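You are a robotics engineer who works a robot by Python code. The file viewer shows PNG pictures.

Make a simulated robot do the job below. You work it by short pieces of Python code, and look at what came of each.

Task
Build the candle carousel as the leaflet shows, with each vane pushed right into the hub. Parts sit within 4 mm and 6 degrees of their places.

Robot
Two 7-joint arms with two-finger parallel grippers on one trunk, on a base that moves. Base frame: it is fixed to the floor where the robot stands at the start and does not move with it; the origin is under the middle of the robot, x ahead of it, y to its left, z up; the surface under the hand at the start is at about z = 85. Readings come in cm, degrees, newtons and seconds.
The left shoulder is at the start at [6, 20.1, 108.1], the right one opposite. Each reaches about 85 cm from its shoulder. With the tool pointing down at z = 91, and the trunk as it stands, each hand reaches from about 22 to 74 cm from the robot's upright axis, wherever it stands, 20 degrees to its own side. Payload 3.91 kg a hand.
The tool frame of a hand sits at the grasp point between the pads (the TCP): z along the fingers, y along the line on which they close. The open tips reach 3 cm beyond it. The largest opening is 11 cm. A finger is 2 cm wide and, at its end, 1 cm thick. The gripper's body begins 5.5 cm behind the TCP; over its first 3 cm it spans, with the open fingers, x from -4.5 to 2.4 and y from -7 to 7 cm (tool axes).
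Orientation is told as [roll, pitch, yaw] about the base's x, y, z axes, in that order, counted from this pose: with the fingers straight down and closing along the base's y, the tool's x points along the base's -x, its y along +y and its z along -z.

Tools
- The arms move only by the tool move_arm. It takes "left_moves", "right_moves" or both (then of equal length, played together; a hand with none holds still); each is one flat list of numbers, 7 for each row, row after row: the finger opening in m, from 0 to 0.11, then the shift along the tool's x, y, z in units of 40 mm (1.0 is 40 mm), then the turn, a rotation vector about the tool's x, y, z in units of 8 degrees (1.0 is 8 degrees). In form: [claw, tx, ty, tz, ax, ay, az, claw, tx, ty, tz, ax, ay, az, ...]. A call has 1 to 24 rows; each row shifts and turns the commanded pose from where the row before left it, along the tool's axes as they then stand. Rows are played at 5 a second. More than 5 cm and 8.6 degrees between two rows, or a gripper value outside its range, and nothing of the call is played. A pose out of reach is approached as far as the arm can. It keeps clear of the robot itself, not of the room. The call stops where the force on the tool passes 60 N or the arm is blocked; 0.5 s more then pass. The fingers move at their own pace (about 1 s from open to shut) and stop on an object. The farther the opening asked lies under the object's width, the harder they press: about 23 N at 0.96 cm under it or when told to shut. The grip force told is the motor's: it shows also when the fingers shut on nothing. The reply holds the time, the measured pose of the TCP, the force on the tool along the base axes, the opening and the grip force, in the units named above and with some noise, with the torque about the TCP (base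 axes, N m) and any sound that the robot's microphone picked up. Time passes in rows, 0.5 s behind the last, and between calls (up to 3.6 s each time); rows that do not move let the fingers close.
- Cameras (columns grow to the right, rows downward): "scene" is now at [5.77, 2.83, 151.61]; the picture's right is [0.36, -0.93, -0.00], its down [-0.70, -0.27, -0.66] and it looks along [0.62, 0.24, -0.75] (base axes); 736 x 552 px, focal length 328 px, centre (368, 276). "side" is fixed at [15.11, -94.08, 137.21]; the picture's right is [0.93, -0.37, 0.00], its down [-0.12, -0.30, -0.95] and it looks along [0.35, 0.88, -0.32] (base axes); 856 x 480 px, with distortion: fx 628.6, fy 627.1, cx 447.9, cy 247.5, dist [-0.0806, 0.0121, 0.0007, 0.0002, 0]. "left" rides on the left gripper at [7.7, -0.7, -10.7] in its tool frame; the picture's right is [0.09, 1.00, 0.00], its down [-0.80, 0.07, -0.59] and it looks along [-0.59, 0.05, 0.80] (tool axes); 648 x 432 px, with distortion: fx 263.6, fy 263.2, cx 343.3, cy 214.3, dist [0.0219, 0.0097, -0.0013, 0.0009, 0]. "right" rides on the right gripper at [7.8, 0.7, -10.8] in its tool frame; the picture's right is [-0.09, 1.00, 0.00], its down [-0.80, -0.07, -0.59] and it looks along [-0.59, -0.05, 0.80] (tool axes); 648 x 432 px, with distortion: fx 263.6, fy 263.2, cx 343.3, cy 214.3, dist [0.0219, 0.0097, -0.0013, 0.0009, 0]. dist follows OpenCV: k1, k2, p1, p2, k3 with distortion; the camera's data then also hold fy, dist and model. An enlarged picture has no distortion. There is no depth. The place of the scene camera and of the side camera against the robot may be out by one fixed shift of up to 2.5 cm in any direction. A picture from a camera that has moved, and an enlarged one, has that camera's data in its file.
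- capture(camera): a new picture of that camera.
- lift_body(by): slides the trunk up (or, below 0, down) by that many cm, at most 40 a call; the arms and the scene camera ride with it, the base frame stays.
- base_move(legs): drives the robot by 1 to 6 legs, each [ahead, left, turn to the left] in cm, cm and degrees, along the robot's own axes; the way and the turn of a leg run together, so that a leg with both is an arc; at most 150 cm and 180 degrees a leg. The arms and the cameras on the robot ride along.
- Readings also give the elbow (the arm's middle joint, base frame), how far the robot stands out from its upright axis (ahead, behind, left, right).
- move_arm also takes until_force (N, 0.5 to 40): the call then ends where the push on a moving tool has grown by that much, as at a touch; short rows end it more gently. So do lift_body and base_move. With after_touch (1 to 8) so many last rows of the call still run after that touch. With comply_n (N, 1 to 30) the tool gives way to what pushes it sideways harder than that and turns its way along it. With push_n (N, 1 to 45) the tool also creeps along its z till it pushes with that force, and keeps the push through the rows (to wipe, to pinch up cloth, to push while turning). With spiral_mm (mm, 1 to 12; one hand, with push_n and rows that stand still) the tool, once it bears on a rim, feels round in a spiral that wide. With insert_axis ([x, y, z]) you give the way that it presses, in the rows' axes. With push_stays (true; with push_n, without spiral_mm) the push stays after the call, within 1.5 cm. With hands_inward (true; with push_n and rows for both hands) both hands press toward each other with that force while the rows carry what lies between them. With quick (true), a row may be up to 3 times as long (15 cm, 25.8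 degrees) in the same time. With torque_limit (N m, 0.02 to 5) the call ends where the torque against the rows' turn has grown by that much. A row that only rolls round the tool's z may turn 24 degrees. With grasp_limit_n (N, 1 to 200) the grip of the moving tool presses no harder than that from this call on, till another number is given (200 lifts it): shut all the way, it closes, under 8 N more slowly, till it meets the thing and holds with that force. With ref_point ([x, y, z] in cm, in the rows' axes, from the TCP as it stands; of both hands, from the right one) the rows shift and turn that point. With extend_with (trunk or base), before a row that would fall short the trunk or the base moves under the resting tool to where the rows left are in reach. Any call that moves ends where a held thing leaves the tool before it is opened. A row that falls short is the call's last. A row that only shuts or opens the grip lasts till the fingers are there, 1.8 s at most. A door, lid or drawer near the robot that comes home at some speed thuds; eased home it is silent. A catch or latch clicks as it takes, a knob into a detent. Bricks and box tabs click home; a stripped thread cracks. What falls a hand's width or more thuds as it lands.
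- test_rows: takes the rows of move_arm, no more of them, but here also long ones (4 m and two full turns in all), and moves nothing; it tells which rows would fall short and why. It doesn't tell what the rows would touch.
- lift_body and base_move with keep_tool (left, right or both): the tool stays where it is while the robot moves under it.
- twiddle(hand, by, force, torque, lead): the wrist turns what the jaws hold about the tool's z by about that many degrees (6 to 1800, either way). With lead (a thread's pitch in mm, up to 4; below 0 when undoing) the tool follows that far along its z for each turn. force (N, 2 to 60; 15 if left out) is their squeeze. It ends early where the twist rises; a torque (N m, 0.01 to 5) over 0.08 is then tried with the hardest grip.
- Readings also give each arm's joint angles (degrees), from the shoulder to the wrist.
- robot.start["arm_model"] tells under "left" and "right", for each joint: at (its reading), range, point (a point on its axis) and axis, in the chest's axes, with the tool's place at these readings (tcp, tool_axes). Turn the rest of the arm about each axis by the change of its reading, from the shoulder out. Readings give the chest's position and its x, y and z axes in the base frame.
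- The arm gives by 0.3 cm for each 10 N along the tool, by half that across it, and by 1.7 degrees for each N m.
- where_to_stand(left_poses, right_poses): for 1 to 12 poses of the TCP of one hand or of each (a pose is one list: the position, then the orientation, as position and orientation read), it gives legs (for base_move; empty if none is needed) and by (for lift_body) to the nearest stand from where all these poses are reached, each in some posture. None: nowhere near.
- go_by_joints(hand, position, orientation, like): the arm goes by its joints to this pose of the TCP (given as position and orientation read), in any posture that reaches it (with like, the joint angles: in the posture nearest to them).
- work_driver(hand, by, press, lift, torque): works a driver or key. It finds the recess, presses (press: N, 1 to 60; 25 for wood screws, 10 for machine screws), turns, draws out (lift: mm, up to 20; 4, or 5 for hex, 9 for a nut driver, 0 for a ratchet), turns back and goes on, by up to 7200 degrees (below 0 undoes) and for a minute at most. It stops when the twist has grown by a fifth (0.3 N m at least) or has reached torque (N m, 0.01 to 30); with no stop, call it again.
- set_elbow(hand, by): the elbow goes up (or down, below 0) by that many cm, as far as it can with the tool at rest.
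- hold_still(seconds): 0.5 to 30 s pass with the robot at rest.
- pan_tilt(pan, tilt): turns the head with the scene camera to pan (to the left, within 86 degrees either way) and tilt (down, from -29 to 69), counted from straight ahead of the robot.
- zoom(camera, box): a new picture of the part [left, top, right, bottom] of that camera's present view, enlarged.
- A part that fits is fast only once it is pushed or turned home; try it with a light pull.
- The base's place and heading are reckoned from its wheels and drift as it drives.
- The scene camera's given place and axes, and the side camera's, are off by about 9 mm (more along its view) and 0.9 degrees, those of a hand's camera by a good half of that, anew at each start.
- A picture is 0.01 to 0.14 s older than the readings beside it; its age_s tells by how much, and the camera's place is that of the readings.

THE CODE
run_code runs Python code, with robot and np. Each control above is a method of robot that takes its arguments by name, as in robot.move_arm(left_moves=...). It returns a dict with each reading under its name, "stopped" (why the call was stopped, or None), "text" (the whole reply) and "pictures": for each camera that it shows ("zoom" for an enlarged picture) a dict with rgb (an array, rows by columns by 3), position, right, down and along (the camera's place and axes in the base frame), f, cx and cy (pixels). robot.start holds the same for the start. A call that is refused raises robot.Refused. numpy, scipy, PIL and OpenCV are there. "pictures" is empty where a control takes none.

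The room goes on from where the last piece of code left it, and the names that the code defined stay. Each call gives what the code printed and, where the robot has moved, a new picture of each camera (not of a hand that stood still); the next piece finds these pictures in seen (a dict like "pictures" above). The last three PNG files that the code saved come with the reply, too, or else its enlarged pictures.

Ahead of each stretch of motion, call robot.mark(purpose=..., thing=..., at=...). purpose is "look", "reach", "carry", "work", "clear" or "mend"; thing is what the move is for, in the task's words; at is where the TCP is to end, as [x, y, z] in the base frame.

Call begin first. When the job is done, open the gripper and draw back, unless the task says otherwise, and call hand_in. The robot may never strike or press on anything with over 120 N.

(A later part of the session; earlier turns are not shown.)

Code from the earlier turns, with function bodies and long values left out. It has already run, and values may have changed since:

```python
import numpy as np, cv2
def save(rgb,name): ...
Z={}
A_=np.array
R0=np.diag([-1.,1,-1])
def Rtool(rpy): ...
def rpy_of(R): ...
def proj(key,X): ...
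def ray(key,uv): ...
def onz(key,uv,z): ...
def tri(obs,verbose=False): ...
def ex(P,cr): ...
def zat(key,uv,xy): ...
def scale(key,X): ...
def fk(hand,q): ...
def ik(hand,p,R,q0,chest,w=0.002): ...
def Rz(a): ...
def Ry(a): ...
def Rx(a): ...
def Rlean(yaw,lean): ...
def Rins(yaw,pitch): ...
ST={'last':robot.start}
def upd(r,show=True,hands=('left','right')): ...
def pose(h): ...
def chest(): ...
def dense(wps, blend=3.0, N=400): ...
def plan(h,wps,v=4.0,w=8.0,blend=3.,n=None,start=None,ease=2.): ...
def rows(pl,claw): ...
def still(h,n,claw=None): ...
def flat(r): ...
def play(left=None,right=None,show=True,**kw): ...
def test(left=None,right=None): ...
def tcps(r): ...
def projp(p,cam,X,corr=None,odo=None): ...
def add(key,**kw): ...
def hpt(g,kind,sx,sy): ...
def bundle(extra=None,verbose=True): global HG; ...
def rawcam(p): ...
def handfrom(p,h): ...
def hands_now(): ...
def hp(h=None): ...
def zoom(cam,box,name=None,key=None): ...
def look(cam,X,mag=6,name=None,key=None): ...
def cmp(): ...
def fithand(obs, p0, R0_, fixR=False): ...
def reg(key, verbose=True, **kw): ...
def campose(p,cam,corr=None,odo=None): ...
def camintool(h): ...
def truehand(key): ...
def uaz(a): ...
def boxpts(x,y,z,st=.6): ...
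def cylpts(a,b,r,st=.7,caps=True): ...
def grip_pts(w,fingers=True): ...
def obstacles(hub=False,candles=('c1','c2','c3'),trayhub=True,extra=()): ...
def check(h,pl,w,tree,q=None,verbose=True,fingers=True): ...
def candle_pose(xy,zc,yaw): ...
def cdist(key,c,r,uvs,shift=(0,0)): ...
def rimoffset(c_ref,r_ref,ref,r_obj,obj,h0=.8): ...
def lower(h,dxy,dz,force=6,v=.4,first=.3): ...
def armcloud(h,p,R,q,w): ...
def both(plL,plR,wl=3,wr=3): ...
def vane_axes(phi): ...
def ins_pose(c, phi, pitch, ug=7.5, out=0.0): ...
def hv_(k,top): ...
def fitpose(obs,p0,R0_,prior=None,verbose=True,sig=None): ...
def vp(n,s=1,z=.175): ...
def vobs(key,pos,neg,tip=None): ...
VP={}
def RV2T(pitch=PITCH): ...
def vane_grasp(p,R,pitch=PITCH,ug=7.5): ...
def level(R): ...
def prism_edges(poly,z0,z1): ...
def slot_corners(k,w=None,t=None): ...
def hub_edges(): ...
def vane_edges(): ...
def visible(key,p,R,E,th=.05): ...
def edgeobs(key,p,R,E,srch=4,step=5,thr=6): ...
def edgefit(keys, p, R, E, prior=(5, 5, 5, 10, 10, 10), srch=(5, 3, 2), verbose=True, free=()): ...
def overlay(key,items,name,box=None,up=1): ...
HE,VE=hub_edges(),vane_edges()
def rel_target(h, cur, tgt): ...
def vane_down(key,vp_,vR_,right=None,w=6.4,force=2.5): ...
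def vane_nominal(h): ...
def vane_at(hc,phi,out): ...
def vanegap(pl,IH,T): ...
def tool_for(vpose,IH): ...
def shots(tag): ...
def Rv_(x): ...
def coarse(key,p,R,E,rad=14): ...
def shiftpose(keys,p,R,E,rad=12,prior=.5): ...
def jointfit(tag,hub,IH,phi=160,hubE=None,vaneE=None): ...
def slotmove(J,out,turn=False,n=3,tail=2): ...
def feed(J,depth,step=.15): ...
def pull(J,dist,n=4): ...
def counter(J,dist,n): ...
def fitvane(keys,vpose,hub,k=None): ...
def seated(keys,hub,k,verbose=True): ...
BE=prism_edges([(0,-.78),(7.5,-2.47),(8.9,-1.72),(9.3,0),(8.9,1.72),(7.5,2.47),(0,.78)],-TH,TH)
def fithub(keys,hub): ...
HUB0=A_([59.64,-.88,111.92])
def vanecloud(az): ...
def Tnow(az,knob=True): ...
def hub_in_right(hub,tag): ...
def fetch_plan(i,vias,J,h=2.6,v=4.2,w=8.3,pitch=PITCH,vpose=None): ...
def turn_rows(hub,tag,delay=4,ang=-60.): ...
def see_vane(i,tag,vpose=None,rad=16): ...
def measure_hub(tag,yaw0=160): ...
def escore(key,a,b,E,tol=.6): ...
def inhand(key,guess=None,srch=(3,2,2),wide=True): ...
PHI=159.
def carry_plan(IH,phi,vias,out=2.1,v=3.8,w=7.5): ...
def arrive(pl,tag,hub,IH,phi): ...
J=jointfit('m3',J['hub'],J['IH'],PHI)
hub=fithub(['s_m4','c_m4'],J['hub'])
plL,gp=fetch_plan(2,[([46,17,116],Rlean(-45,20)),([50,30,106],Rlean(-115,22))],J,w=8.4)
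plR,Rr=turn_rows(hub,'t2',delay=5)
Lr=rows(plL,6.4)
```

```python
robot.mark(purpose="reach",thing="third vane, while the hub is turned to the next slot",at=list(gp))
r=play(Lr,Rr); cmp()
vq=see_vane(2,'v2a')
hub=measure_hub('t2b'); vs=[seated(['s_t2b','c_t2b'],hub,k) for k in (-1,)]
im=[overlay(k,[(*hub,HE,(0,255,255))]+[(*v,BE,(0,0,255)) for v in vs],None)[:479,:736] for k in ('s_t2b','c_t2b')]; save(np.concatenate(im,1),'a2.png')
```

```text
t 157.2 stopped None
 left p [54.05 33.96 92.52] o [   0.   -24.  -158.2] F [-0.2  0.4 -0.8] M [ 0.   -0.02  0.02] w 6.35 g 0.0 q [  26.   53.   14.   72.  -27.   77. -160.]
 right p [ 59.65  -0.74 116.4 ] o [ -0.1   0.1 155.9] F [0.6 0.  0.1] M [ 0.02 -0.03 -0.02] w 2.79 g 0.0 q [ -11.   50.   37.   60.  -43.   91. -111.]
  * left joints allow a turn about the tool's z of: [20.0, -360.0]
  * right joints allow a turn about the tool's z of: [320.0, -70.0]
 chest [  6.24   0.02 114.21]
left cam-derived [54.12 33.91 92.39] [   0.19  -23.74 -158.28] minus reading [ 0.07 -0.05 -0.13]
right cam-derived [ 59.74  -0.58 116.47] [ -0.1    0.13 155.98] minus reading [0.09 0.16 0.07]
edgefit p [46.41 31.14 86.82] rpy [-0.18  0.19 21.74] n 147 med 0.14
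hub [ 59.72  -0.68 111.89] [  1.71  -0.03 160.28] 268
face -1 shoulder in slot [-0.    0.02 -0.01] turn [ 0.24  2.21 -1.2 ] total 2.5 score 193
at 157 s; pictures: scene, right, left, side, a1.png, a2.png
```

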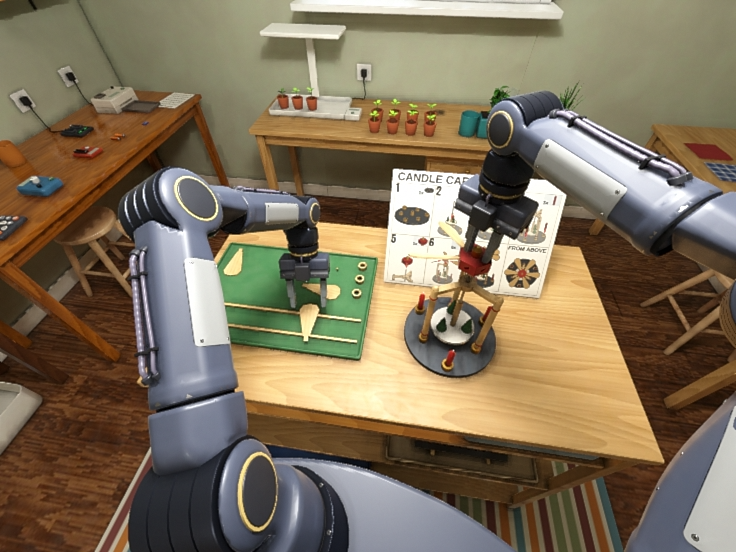

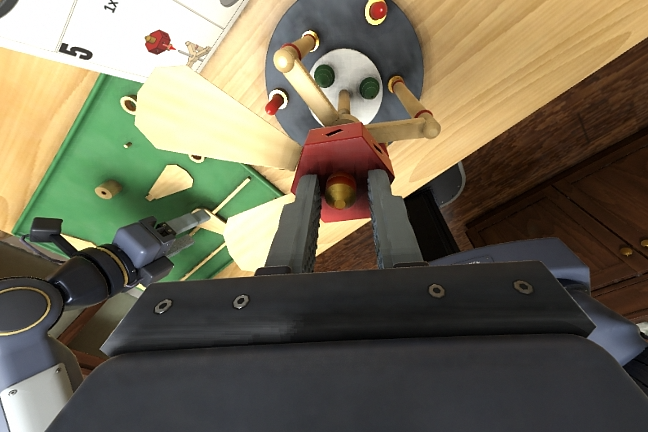

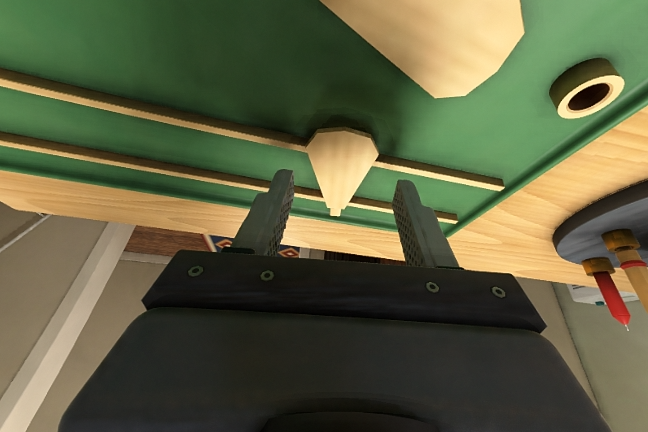

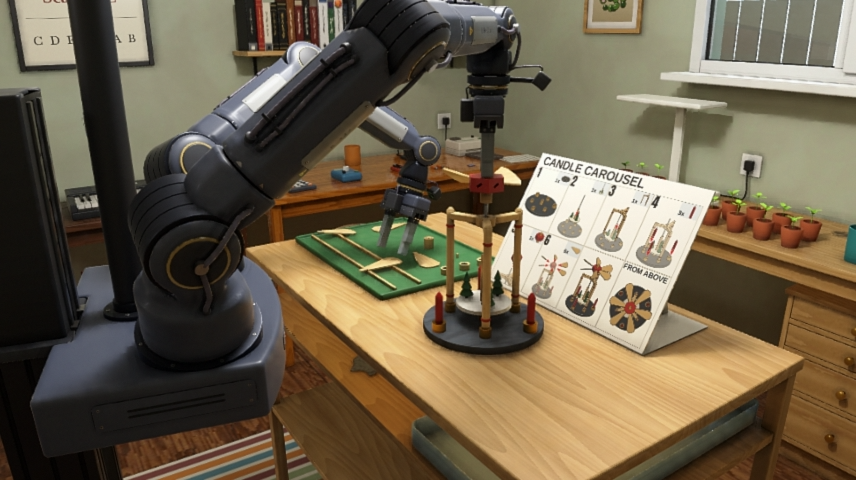

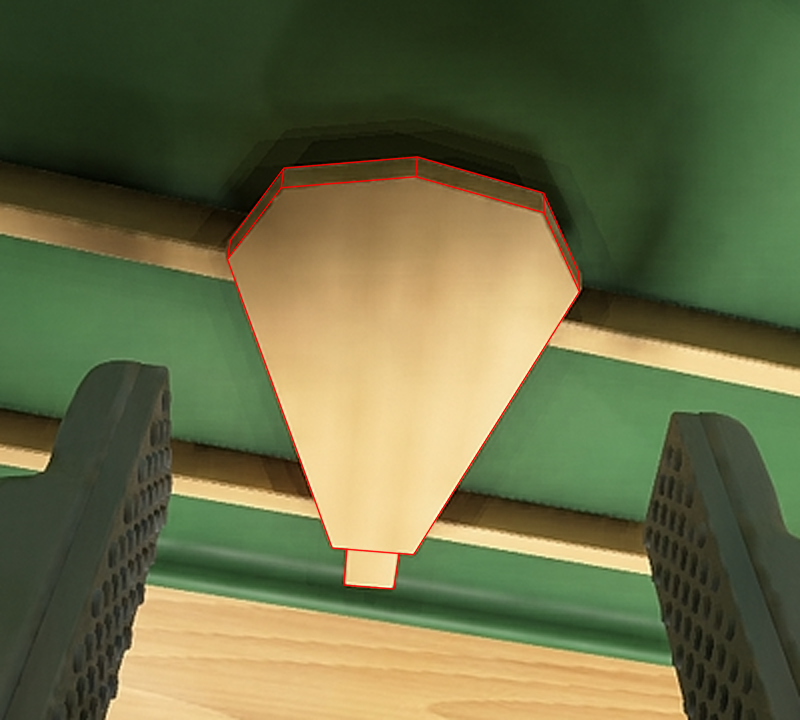

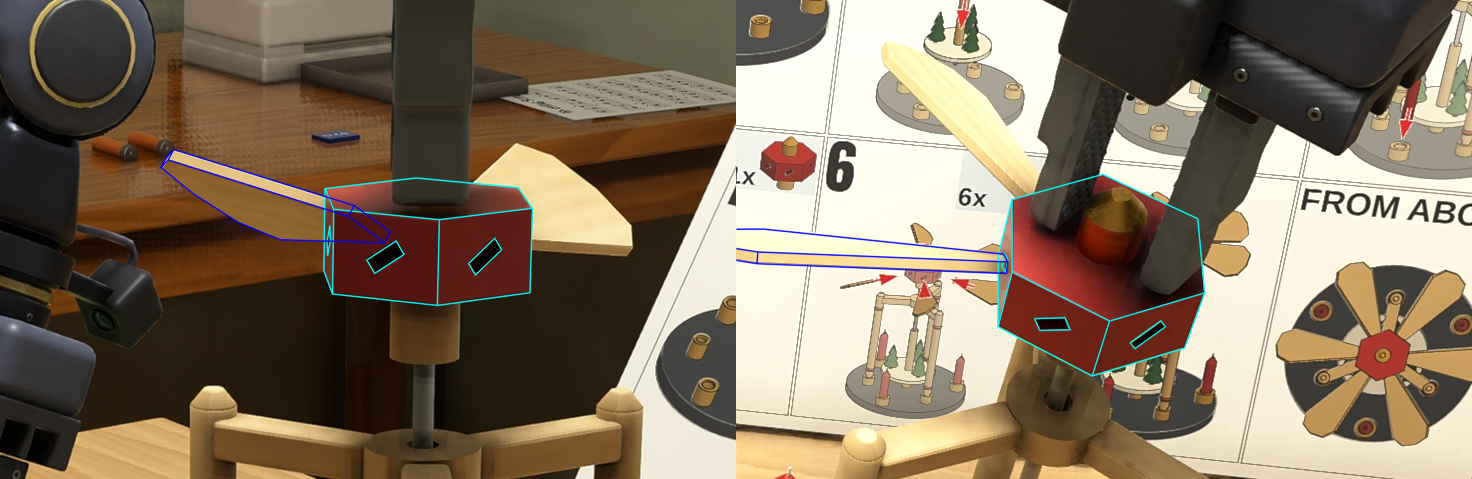

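```python
r=vane_down('l_v2a',vq[0],level(vq[1]))
r=play(still('left',2,0))
look('left',vq[0]+vq[1]@A_([4.5,0,0]),2.2,None,'l_v2c')
h=truehand('l_v2c'); g=(h[1].T@(vq[0]-h[0]),h[1].T@level(vq[1]))
(a,b),IH=inhand('l_v2c',g); overlay('l_v2c',[(a,b,VE,(255,0,0))],'a1.png',(180,60,480,340),2.5)
PHI=160.3; p,R=pose('left')
pl=carry_plan(IH,PHI,[(p+[0,0,4],R),([49,29,105],Rlean(-115,22)),([44,17,113],Rz(-45)@Rx(-18)@Ry(-22)@R0)],w=8.2)
T=Tnow([100,40]); check('left',pl,4.9,T); vanegap(pl,IH,T); both(pl,[pose('right')],4.9,3); test(rows(pl,0))
```

```text
move [-0.29  0.19 -2.6 ] [ 0.07  0.3  -0.06]
t 159.8 stopped stopped in row 5 (left hand): the force on the tool changed by as much as was asked; the commanded pose now lies on the row's line, as far along as the tool got
 left p [53.74 34.36 89.7 ] o [  -0.3  -24.  -158.5] F [0.2 0.  0.8] M [ 0.09  0.07 -0.04] w 6.36 g 0.1 q [  27.   56.   13.   72.  -28.   74. -160.]
  * left joints allow a turn about the tool's z of: [20.0, -360.0]
  * stopped in row 5 (left hand): the force on the tool changed by as much as was asked; the commanded pose now lies on the row's line, as far along as the tool got
 chest [  6.23   0.02 114.21]
height over plan [-0.02  0.21 -0.22]
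t 160.9 stopped None
 left p [53.7  34.36 89.73] o [   0.2  -24.3 -158.7] F [-0.6 -0.1  1.2] M [0.04 0.04 0.01] w 4.86 g 22.8 q [  28.   56.   13.   72.  -28.   75. -160.]
  * left_mean force: [0.08, 0.22, 1.02]
  * right_mean force: [-0.12, 0.01, 0.01]
  * left joints allow a turn about the tool's z of: [20.0, -360.0]
 chest [  6.23   0.02 114.21]
vertex in tool [0.79 0.02 2.89] turn [0.1  0.8  0.82] score 104
left hand gap [15.9 16.2 17.2 16.9 16.1 15.2 14.4 13.8 13.4 12.9 12.6 12.4 12.4 12.3 12.3 12.3 11.9 11.  10.   9.5  8.4  6.1  5.3] arm gap 20.7 low 86.6 ik 0.01 q [ -0.  13.  17. 114.  19.  38. -13.]
vane gap [20.3 20.3 20.8 21.5 21.3 20.8 19.5 18.  16.3 14.7 13.1 11.7 10.4  9.3  8.5  7.6  6.8  5.9  5.4  5.1  3.9  1.2  0.3]
arms gap [26.3 26.1 25.6 24.  22.6 21.4 20.4 19.6 18.9 18.4 17.9 17.4 17.1 16.6 16.1 15.6 15.1 14.1 12.9 12.  10.   7.2  6.3]
22 rows; every row is in reach
at 161 s; pictures: scene, left, side, a1.png
```

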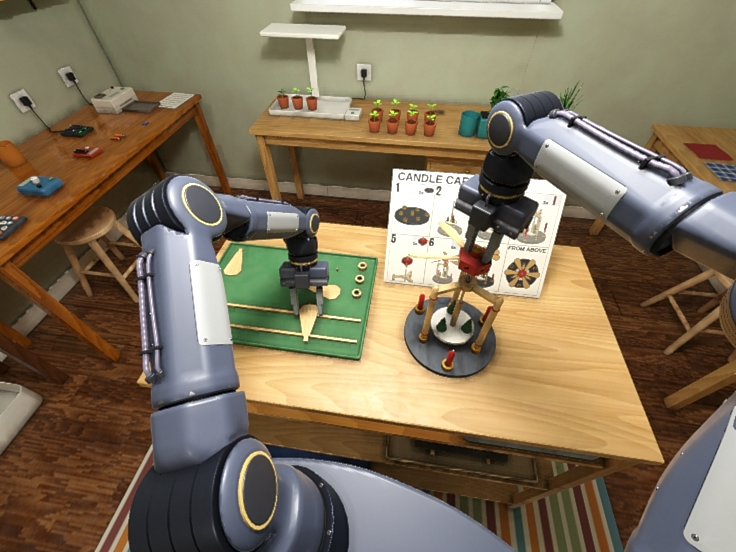

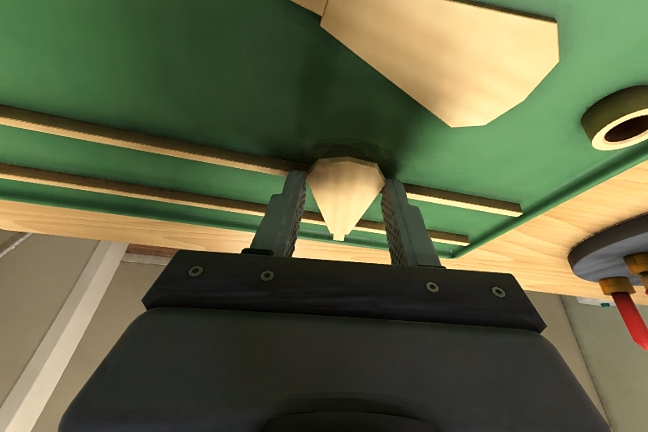

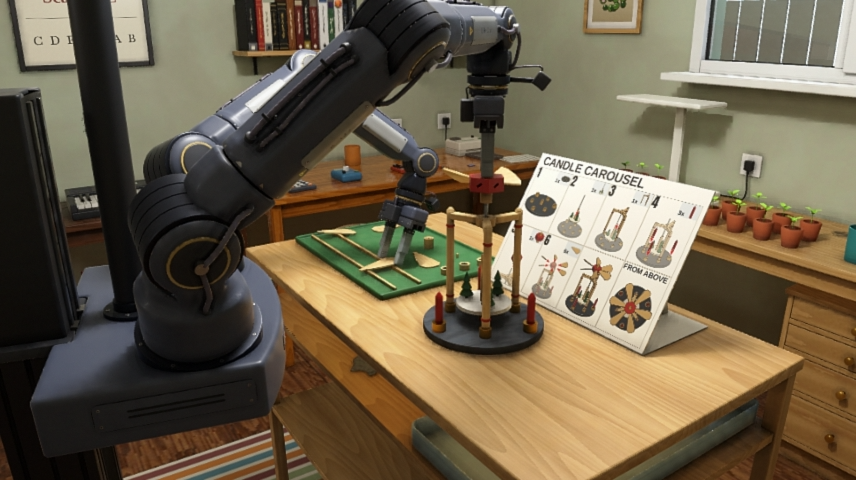

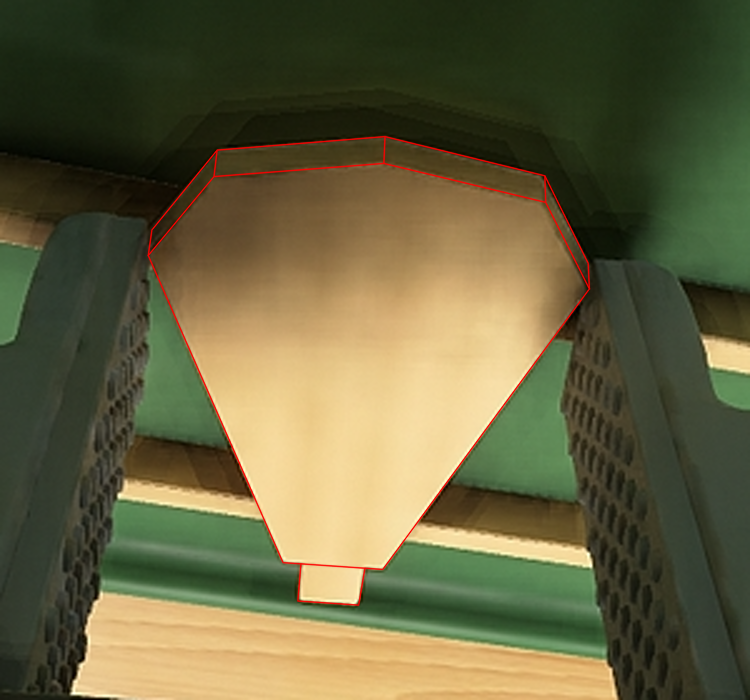

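```python
robot.mark(purpose="carry",thing="third vane",at=list(tool_for(vane_at(HUB0,PHI,0),IH)[0]))
J=arrive(pl,'o1',hub,IH,PHI)
```

```text
knob in right tool [-0.01 -0.15  2.55]
t 166.9 stopped None
 left p [ 48.33   4.96 114.65] o [-37.3 -19.1  -6.6] F [-0.3 -0.3 -0.5] M [-0.02 -0.01  0.  ] w 4.86 g 23.0 q [  1.  15.  16. 113.  20.  39. -15.]
 right p [ 59.88  -0.55 116.86] o [ -0.3   0.2 155.8] F [1.4 0.9 8.4] M [-0.02  0.01 -0.01] w 1.72 g 23.4 q [ -12.   50.   37.   60.  -43.   92. -111.]
  * left_mean force: [0.29, 0.01, 0.17]
  * right_mean force: [0.03, 0.24, 5.17]
  * left joints allow a turn about the tool's z of: [230.0, -200.0]
  * right joints allow a turn about the tool's z of: [320.0, -70.0]
 chest [  6.05  -0.06 114.12]
vertex in tool [0.79 0.01 2.88] turn [-0.16  0.74  0.81] score 86
hub [ 59.64  -0.96 111.93] [  1.09   0.17 160.19] med 0.22
tab in slot (out,across,normal) [ 0.61  0.32 -0.03] turn about these [-1.15 -0.77  0.12]
at 167 s; pictures: scene, right, left, side, a1.png
```

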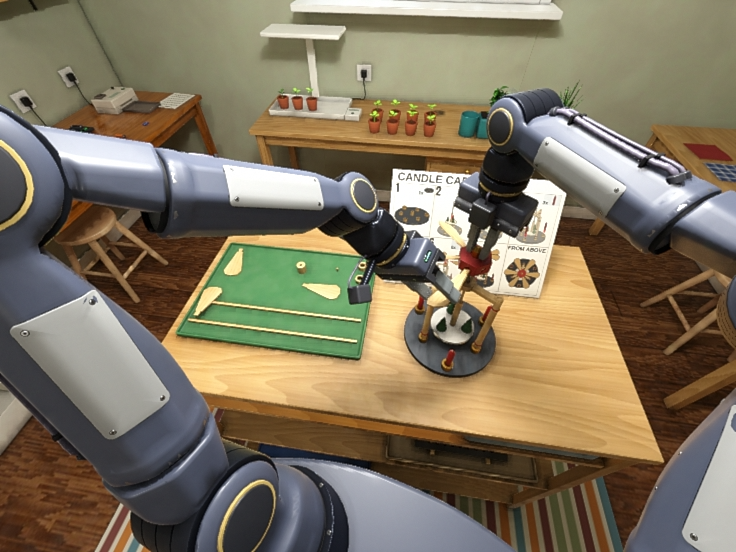

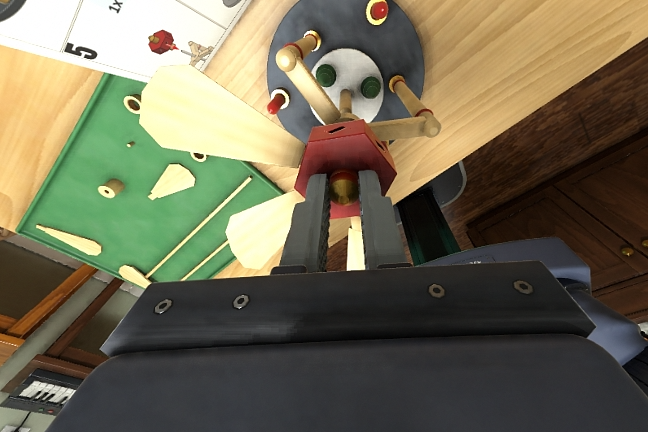

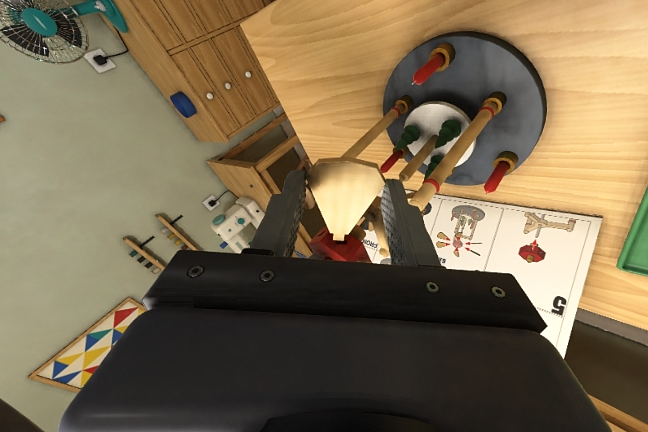

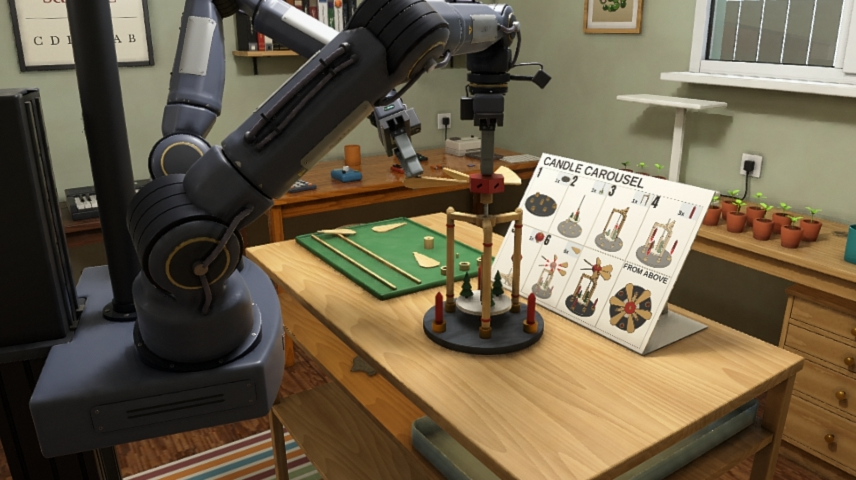

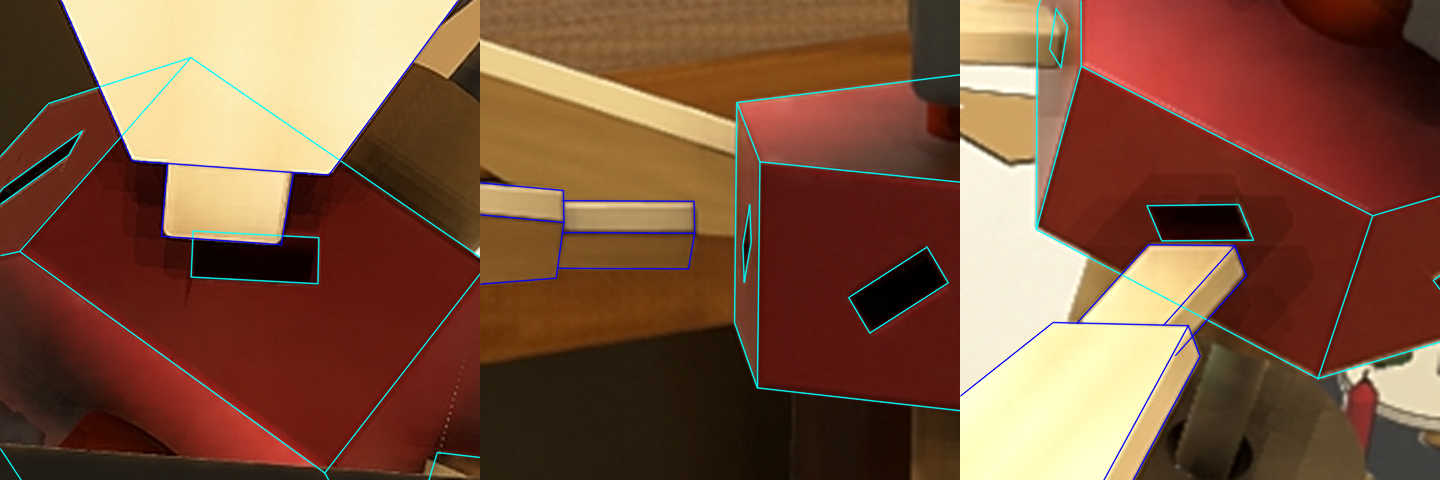

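```python
robot.mark(purpose="work",thing="third vane",at=list(pose('left')[0]-2.0*uaz(PHI)))
r=play(slotmove(J,.2,turn=True,n=2)); print(r['right_position'],r['right_force'],r['right_grip_width']); shots('o2'); J=jointfit('o2',J['hub'],J['IH'],PHI)
print('knob in right tool',hub_in_right(J['hub'],'o2')); save(Z['r_o2']['rgb'],'a2.png')
```

```text
t 168.6 stopped None
 left p [ 48.73   5.13 114.22] o [-38.5 -19.5  -5.8] F [-0.2 -0.2 -0.1] M [ 0.    0.01 -0.03] w 4.86 g 22.6 q [  2.  15.  16. 113.  22.  38. -18.]
  * left_mean force: [-0.01, 0.05, 0.0]
  * right_mean force: [0.05, 0.18, 8.13]
  * left joints allow a turn about the tool's z of: [230.0, -200.0]
 chest [  6.06  -0.06 114.11]
[59.86, -0.51, 116.86] [0.3, -0.7, 6.7] 1.72
vertex in tool [0.79 0.01 2.88] turn [-0.23  0.73  0.89] score 86
hub [ 59.64  -0.86 111.92] [  1.     0.09 160.29] med 0.24
tab in slot (out,across,normal) [ 0.18 -0.04 -0.14] turn about these [-0.09  0.14 -0.06]
knob in right tool [0.03 0.04 2.88]
at 169 s; pictures: scene, left, side, a1.png, a2.png
```

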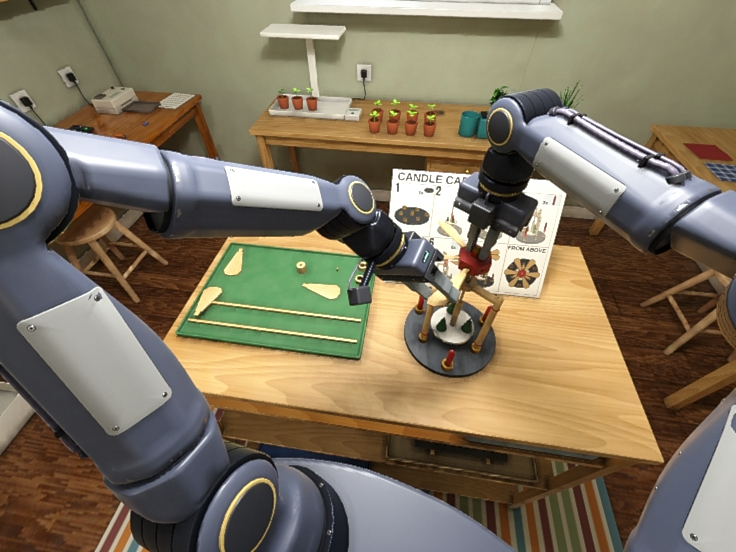

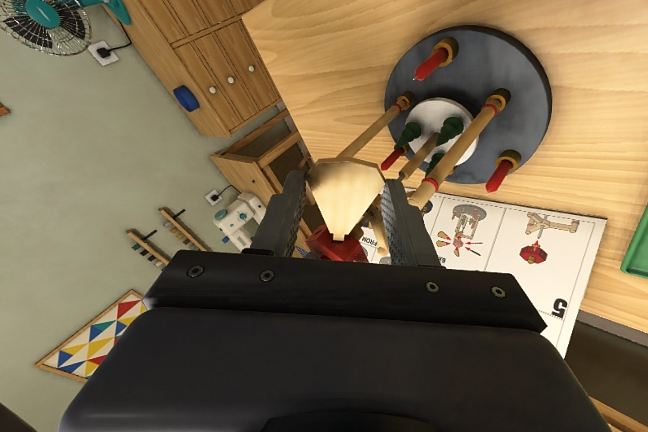

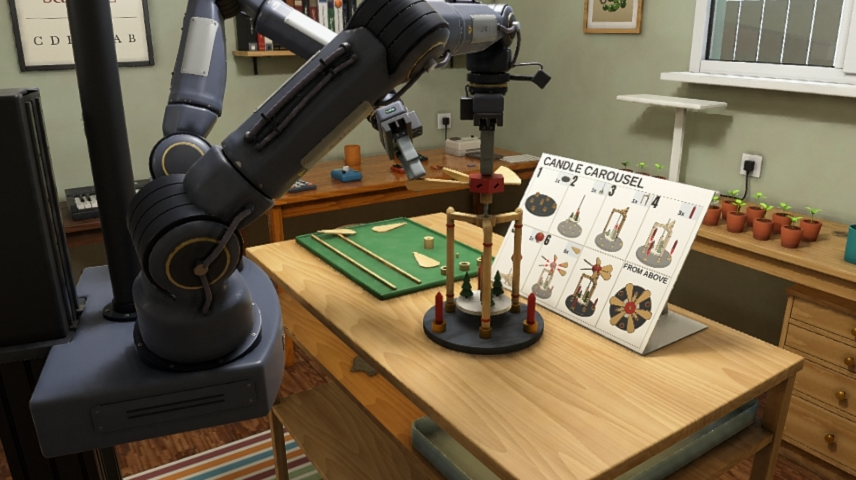

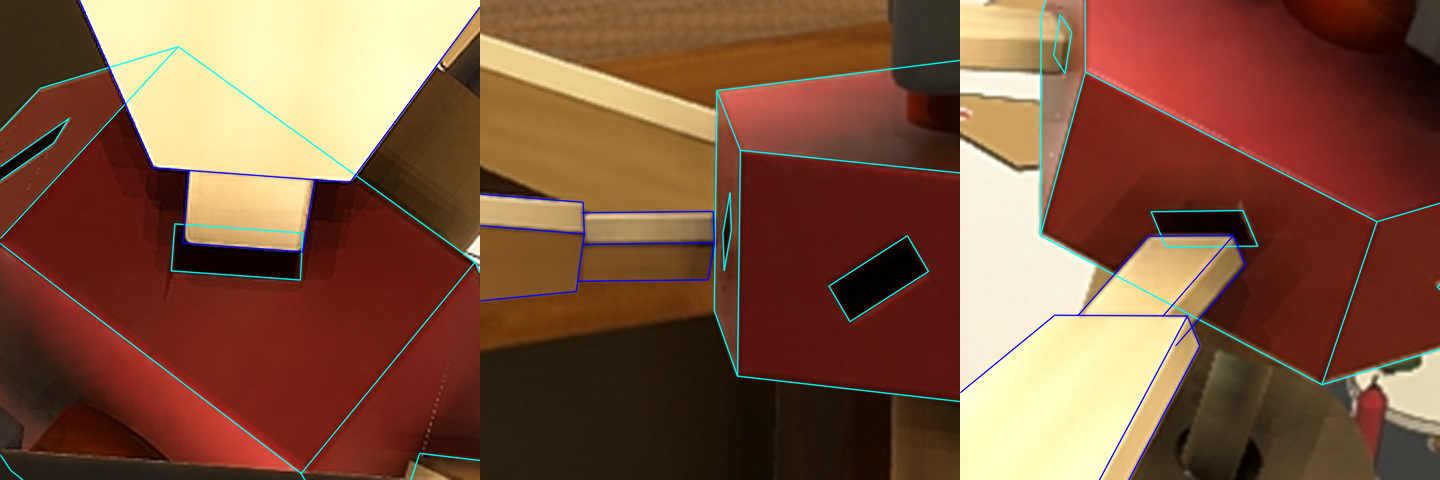

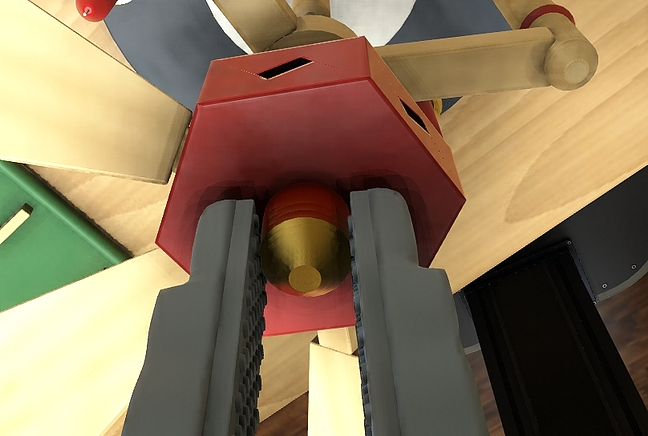

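```python
def insert(J,tag,tol=.075):
    for i in range(3):
        if np.abs(J['e'][1:]).max()<tol: break
        r=play(slotmove(J,min(.14,J['e'][0]),n=1,tail=1),show=False); shots(tag+'a%d'%i); J=jointfit(tag+'a%d'%i,J['hub'],J['IH'],PHI)
    assert np.abs(J['e'][1:]).max()<tol
    r=play(slotmove(J,min(.12,J['e'][0]),n=1,tail=1)+feed(J,.45,.15)+feed(J,1.33,.2)+still('left',1,0),until_force=3.2)
    shots(tag+'b'); return jointfit(tag+'b',J['hub'],J['IH'],PHI)
J=insert(J,'o3')
```

```text
vertex in tool [0.78 0.   2.91] turn [-0.23  0.83  0.94] score 90
hub [ 59.62  -0.88 111.93] [  0.99   0.09 160.26] med 0.27
tab in slot (out,across,normal) [ 0.26  0.02 -0.01] turn about these [-0.11  0.15 -0.03]
t 172.4 stopped stopped in row 13 (left hand): the force on the tool changed by as much as was asked; the commanded pose now lies on the row's line, as far along as the tool got
 left p [ 50.31   4.49 114.08] o [-38.5 -19.3  -6. ] F [ 0.1 -0.7  0.1] M [-0.01  0.01 -0.03] w 4.86 g 22.7 q [  1.  18.  16. 110.  21.  39. -16.]
  * left joints allow a turn about the tool's z of: [230.0, -200.0]
  * stopped in row 13 (left hand): the force on the tool changed by as much as was asked; the commanded pose now lies on the row's line, as far along as the tool got
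 chest [  6.1   -0.07 114.1 ]
vertex in tool [0.77 0.01 2.92] turn [-0.05  1.98  0.98] score 88
hub [ 59.75  -0.94 111.93] [  0.94   0.34 160.21] med 0.23
tab in slot (out,across,normal) [-1.38 -0.02  0.01] turn about these [-0.01  0.7   0.2 ]
at 172 s; pictures: scene, left, side, a1.png
```

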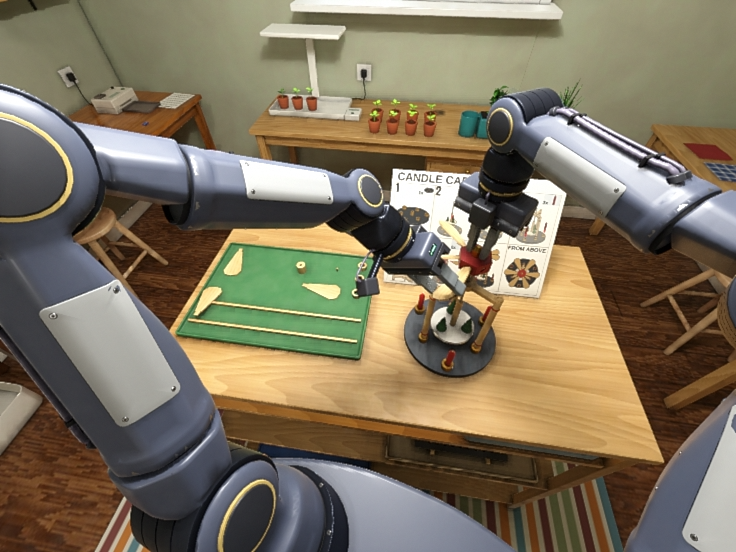

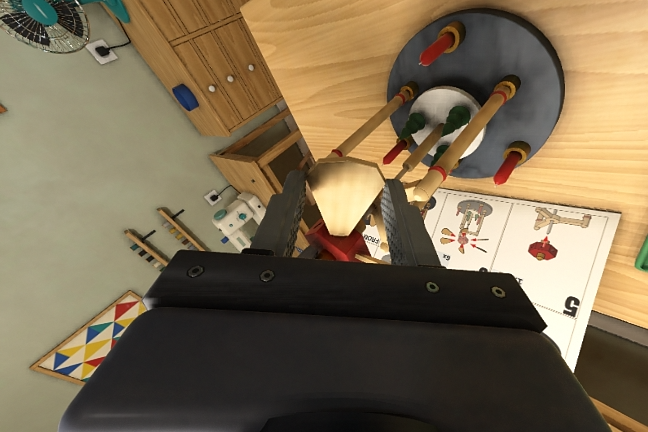

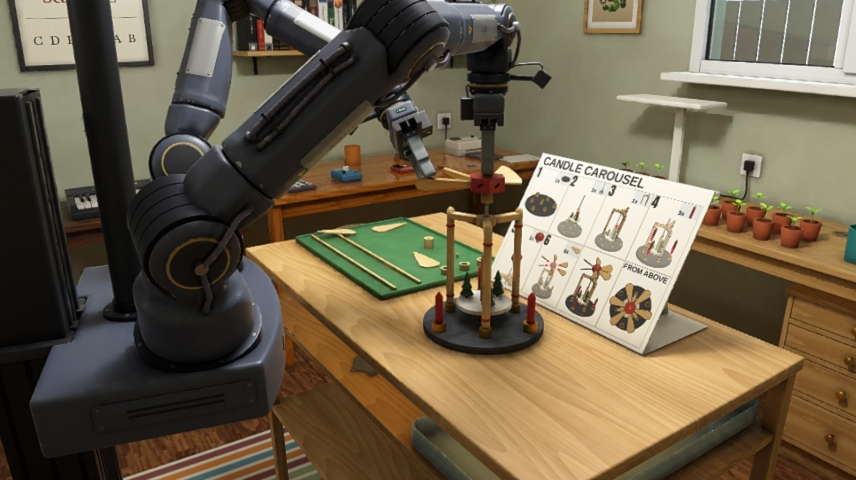

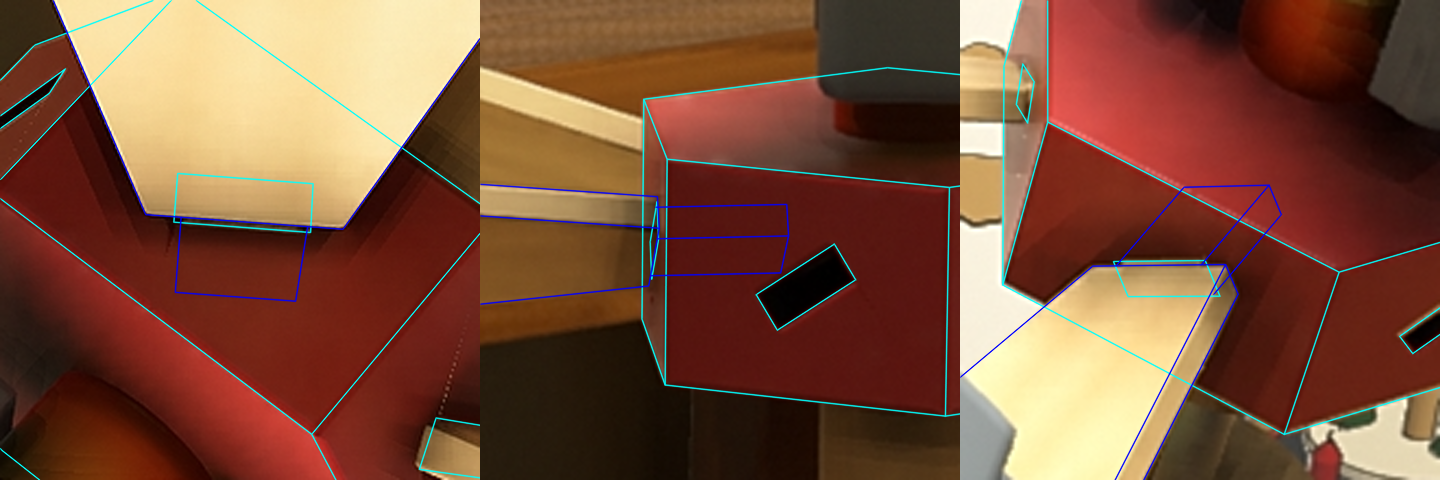

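```python
robot.mark(purpose="clear",thing="third vane",at=list(pose('left')[0]+4*J['S'][:,2]))
r=play(still('left',1,6.4)); shots('o4'); hub=fithub(['s_o4','c_o4'],J['hub']); seated(['s_o4','c_o4'],hub,0)
c4=VP[4][0]+VP[4][1]@A_([4.5,0,0])
look('scene',c4,10,None,'c_v4'); look('side',c4,11,None,'s_v4')
a,b=edgefit(['c_v4','s_v4'],*VP[4],VE,srch=(10,6,3),prior=(.3,.3,.3,3,5,3)); VP[4]=(a,b)
overlay('c_v4',[(a,b,VE,(255,0,0))],'a1.png'); overlay('s_v4',[(a,b,VE,(255,0,0))],'a2.png'); overlay('l_tray1',[(a,b,VE,(255,0,0))],'a3.png',(360,60,560,290),3.5);
```

```text
t 173.7 stopped None
 left p [ 50.27   4.56 114.46] o [-38.4 -19.4  -6. ] F [ 0.6  0.1 -0.5] M [ 0.    0.01 -0.02] w 6.39 g 0.0 q [  1.  18.  16. 109.  20.  39. -16.]
  * left_mean force: [0.11, -0.01, 0.04]
  * right_mean force: [-0.14, -0.3, 1.49]
  * left joints allow a turn about the tool's z of: [230.0, -200.0]
 chest [  6.1   -0.07 114.1 ]
edgefit p [ 59.79  -0.78 111.89] rpy [  0.96   0.36 160.51] n 372 med 0.31
face 0 shoulder in slot [ 0.05 -0.01  0.  ] turn [ 0.01  1.97 -0.52] total 2.0 score 268
edgefit p [42.74 59.7  87.6 ] rpy [ 0.69 10.07 14.31] n 500 med 0.42
at 174 s; pictures: scene, left, side, a1.png, a2.png, a3.png
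```

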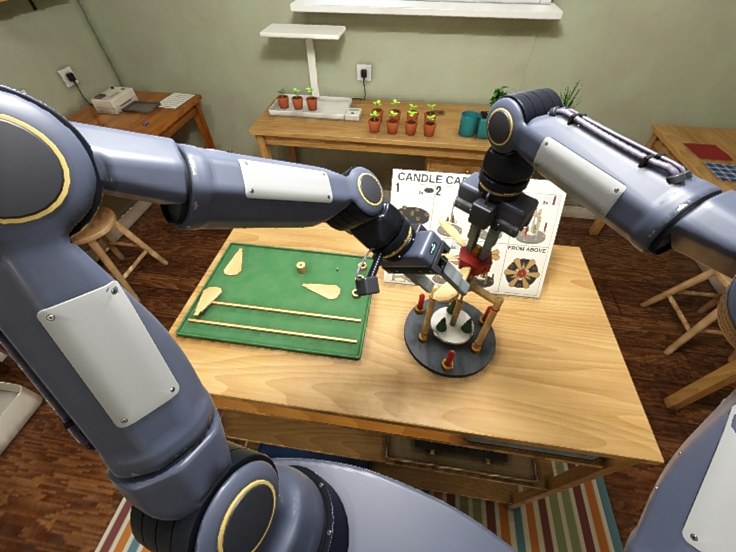

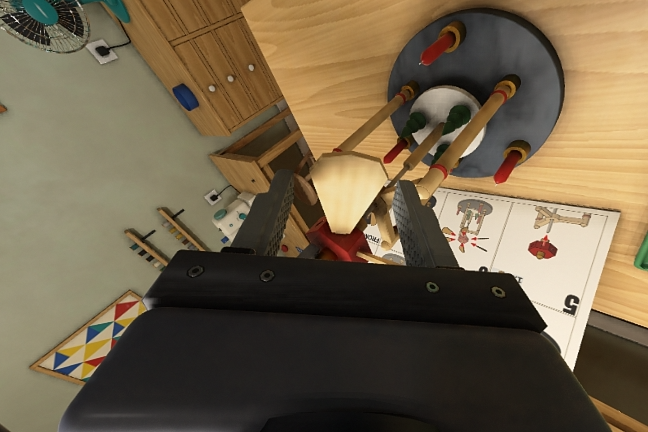

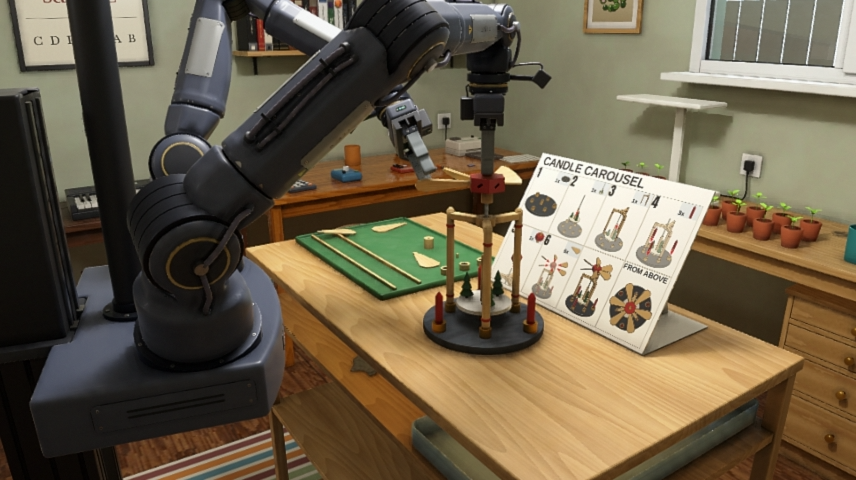

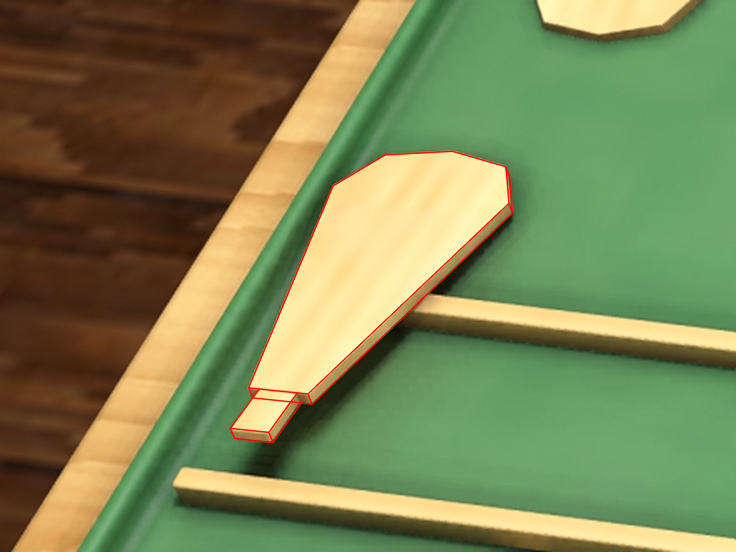

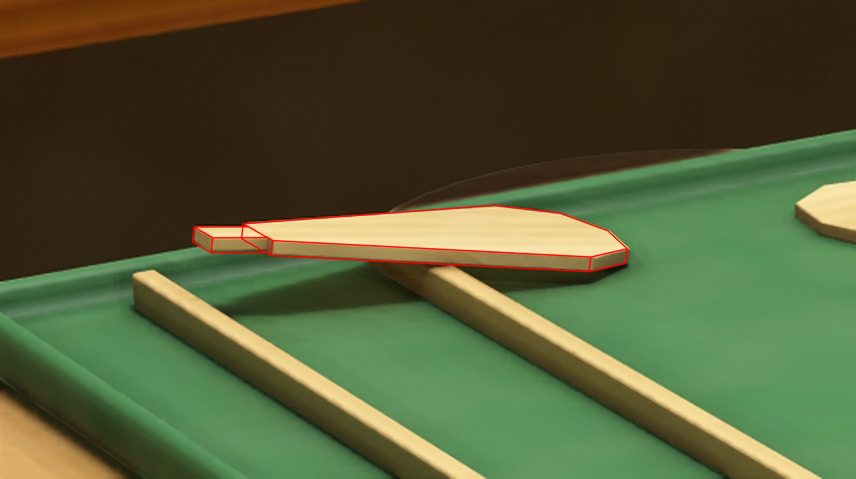

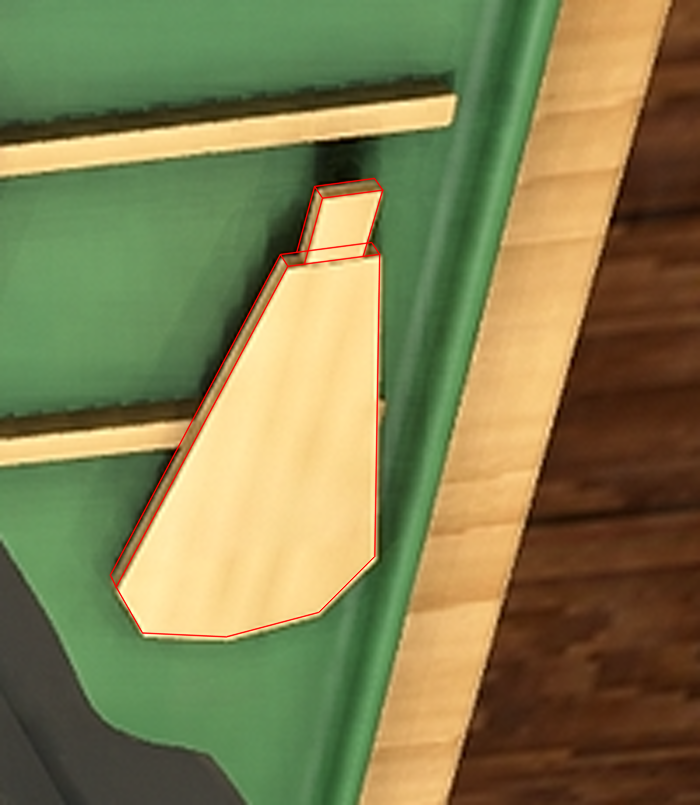

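```python
VP[5]=(VP[5][0]*[1,1,0]+[0,0,85.98],VP[5][1]); VP[6]=(VP[6][0]*[1,1,0]+[0,0,85.98],VP[6][1])
plL,gp=fetch_plan(5,[([44,20,114],Rz(-5)@Rx(-15)@Ry(-22)@R0),([52,36,103],Rlean(55,20))],J,w=8.4); plR,Rr=turn_rows(hub,'t3',delay=5)
check('left',plL,6.4,Tnow([160,130,100,70,40,10,-20])); both(plL,plR,6.4,2); Lr=rows(plL,6.4); test(Lr,Rr); print(len(Lr),len(Rr))
check('left',[(gp+[0,0,z],plL[-1][1]) for z in (6,3,0)],6.4,Tnow([100,40,-20]))
print(ST['last']['right_force'],ST['last']['right_position'])
```

```text
knob in right tool [0.03 0.04 2.88]
left hand gap [ 0.2  0.1  0.8  4.3  5.4  8.3 10.2 11.6 13.  13.4 14.1 14.9 15.5 13.2 10.   7.6  7.1  7.   5.6  5.6] arm gap 6.6 low 88.4 ik 0.02 q [ -3.  55. -10.  81. -46.  55. 122.]
arms gap [ 4.3  4.9  6.7  9.3 11.7 13.9 14.6 15.5 17.3 19.3 21.2 22.3 22.5 21.1 18.2 16.  14.5 13.6 14.8 15.1 14.5 13.  11.9 11.6 11.6]
24 rows; every row is in reach
19 24
left hand gap [7.  5.8 5.7] arm gap 2.8 low 85.8 ik 0.07 q [-27.  72. -55.  80.  11.  43.  88.]
[-0.1, -0.9, 1.4] [59.82, -0.52, 116.78]
at 174 s; pictures: scene, side, 670_zoom.png
```

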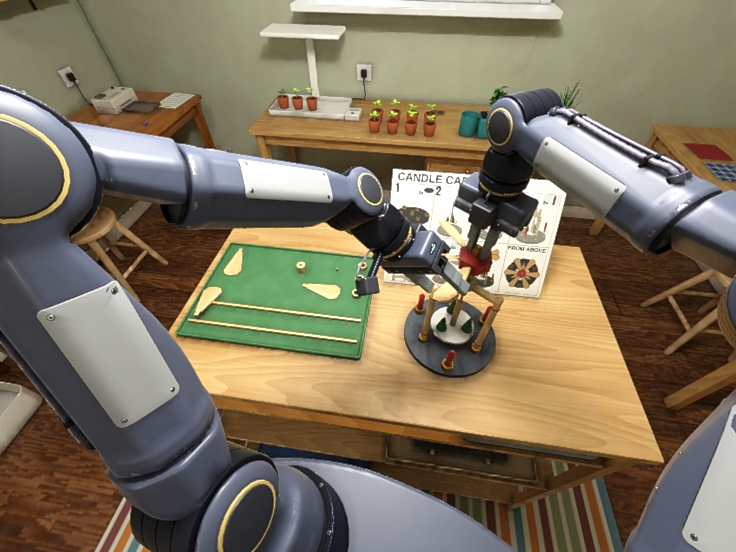

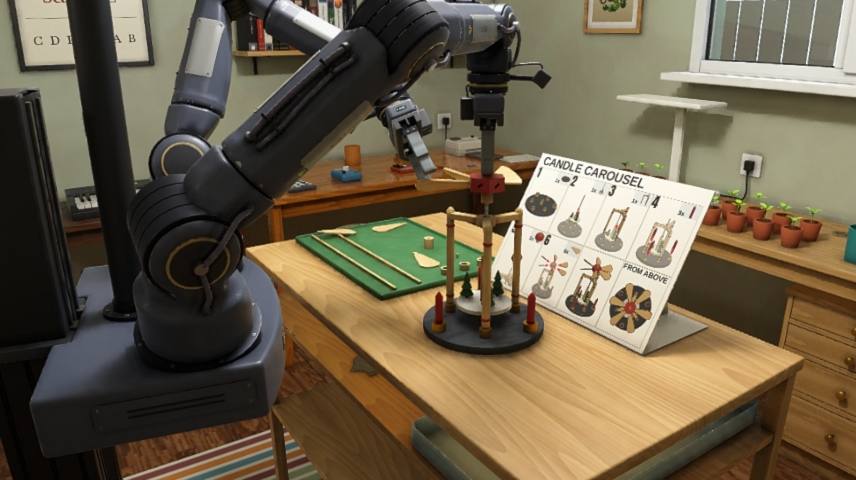

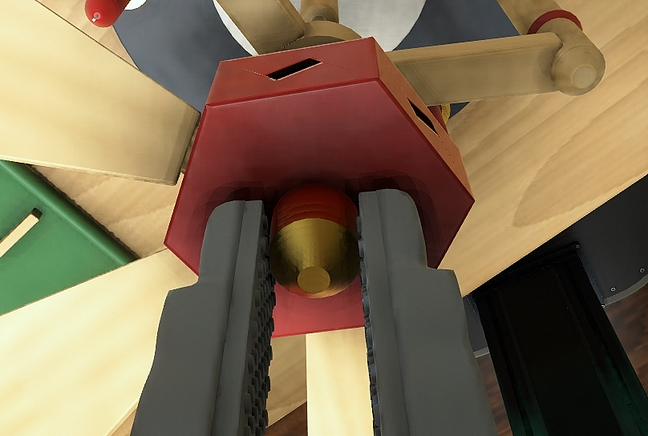

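```python
print(pose('left'),pose('right'))
print(len(Lr)//7,len(Rr)//7,gp)
```

```text
(array([ 50.27,   4.56, 114.46]), array([[-0.94,  0.29,  0.19],
       [ 0.1 ,  0.76, -0.64],
       [-0.33, -0.59, -0.74]])) (array([ 59.82,  -0.52, 116.78]), array([[ 0.91, -0.41,  0.01],
       [-0.41, -0.91,  0.  ],
       [ 0.01, -0.  , -1.  ]]))
2 3 [61.45 30.61 88.95]
at 174 s; pictures: none, as the robot has not moved
```

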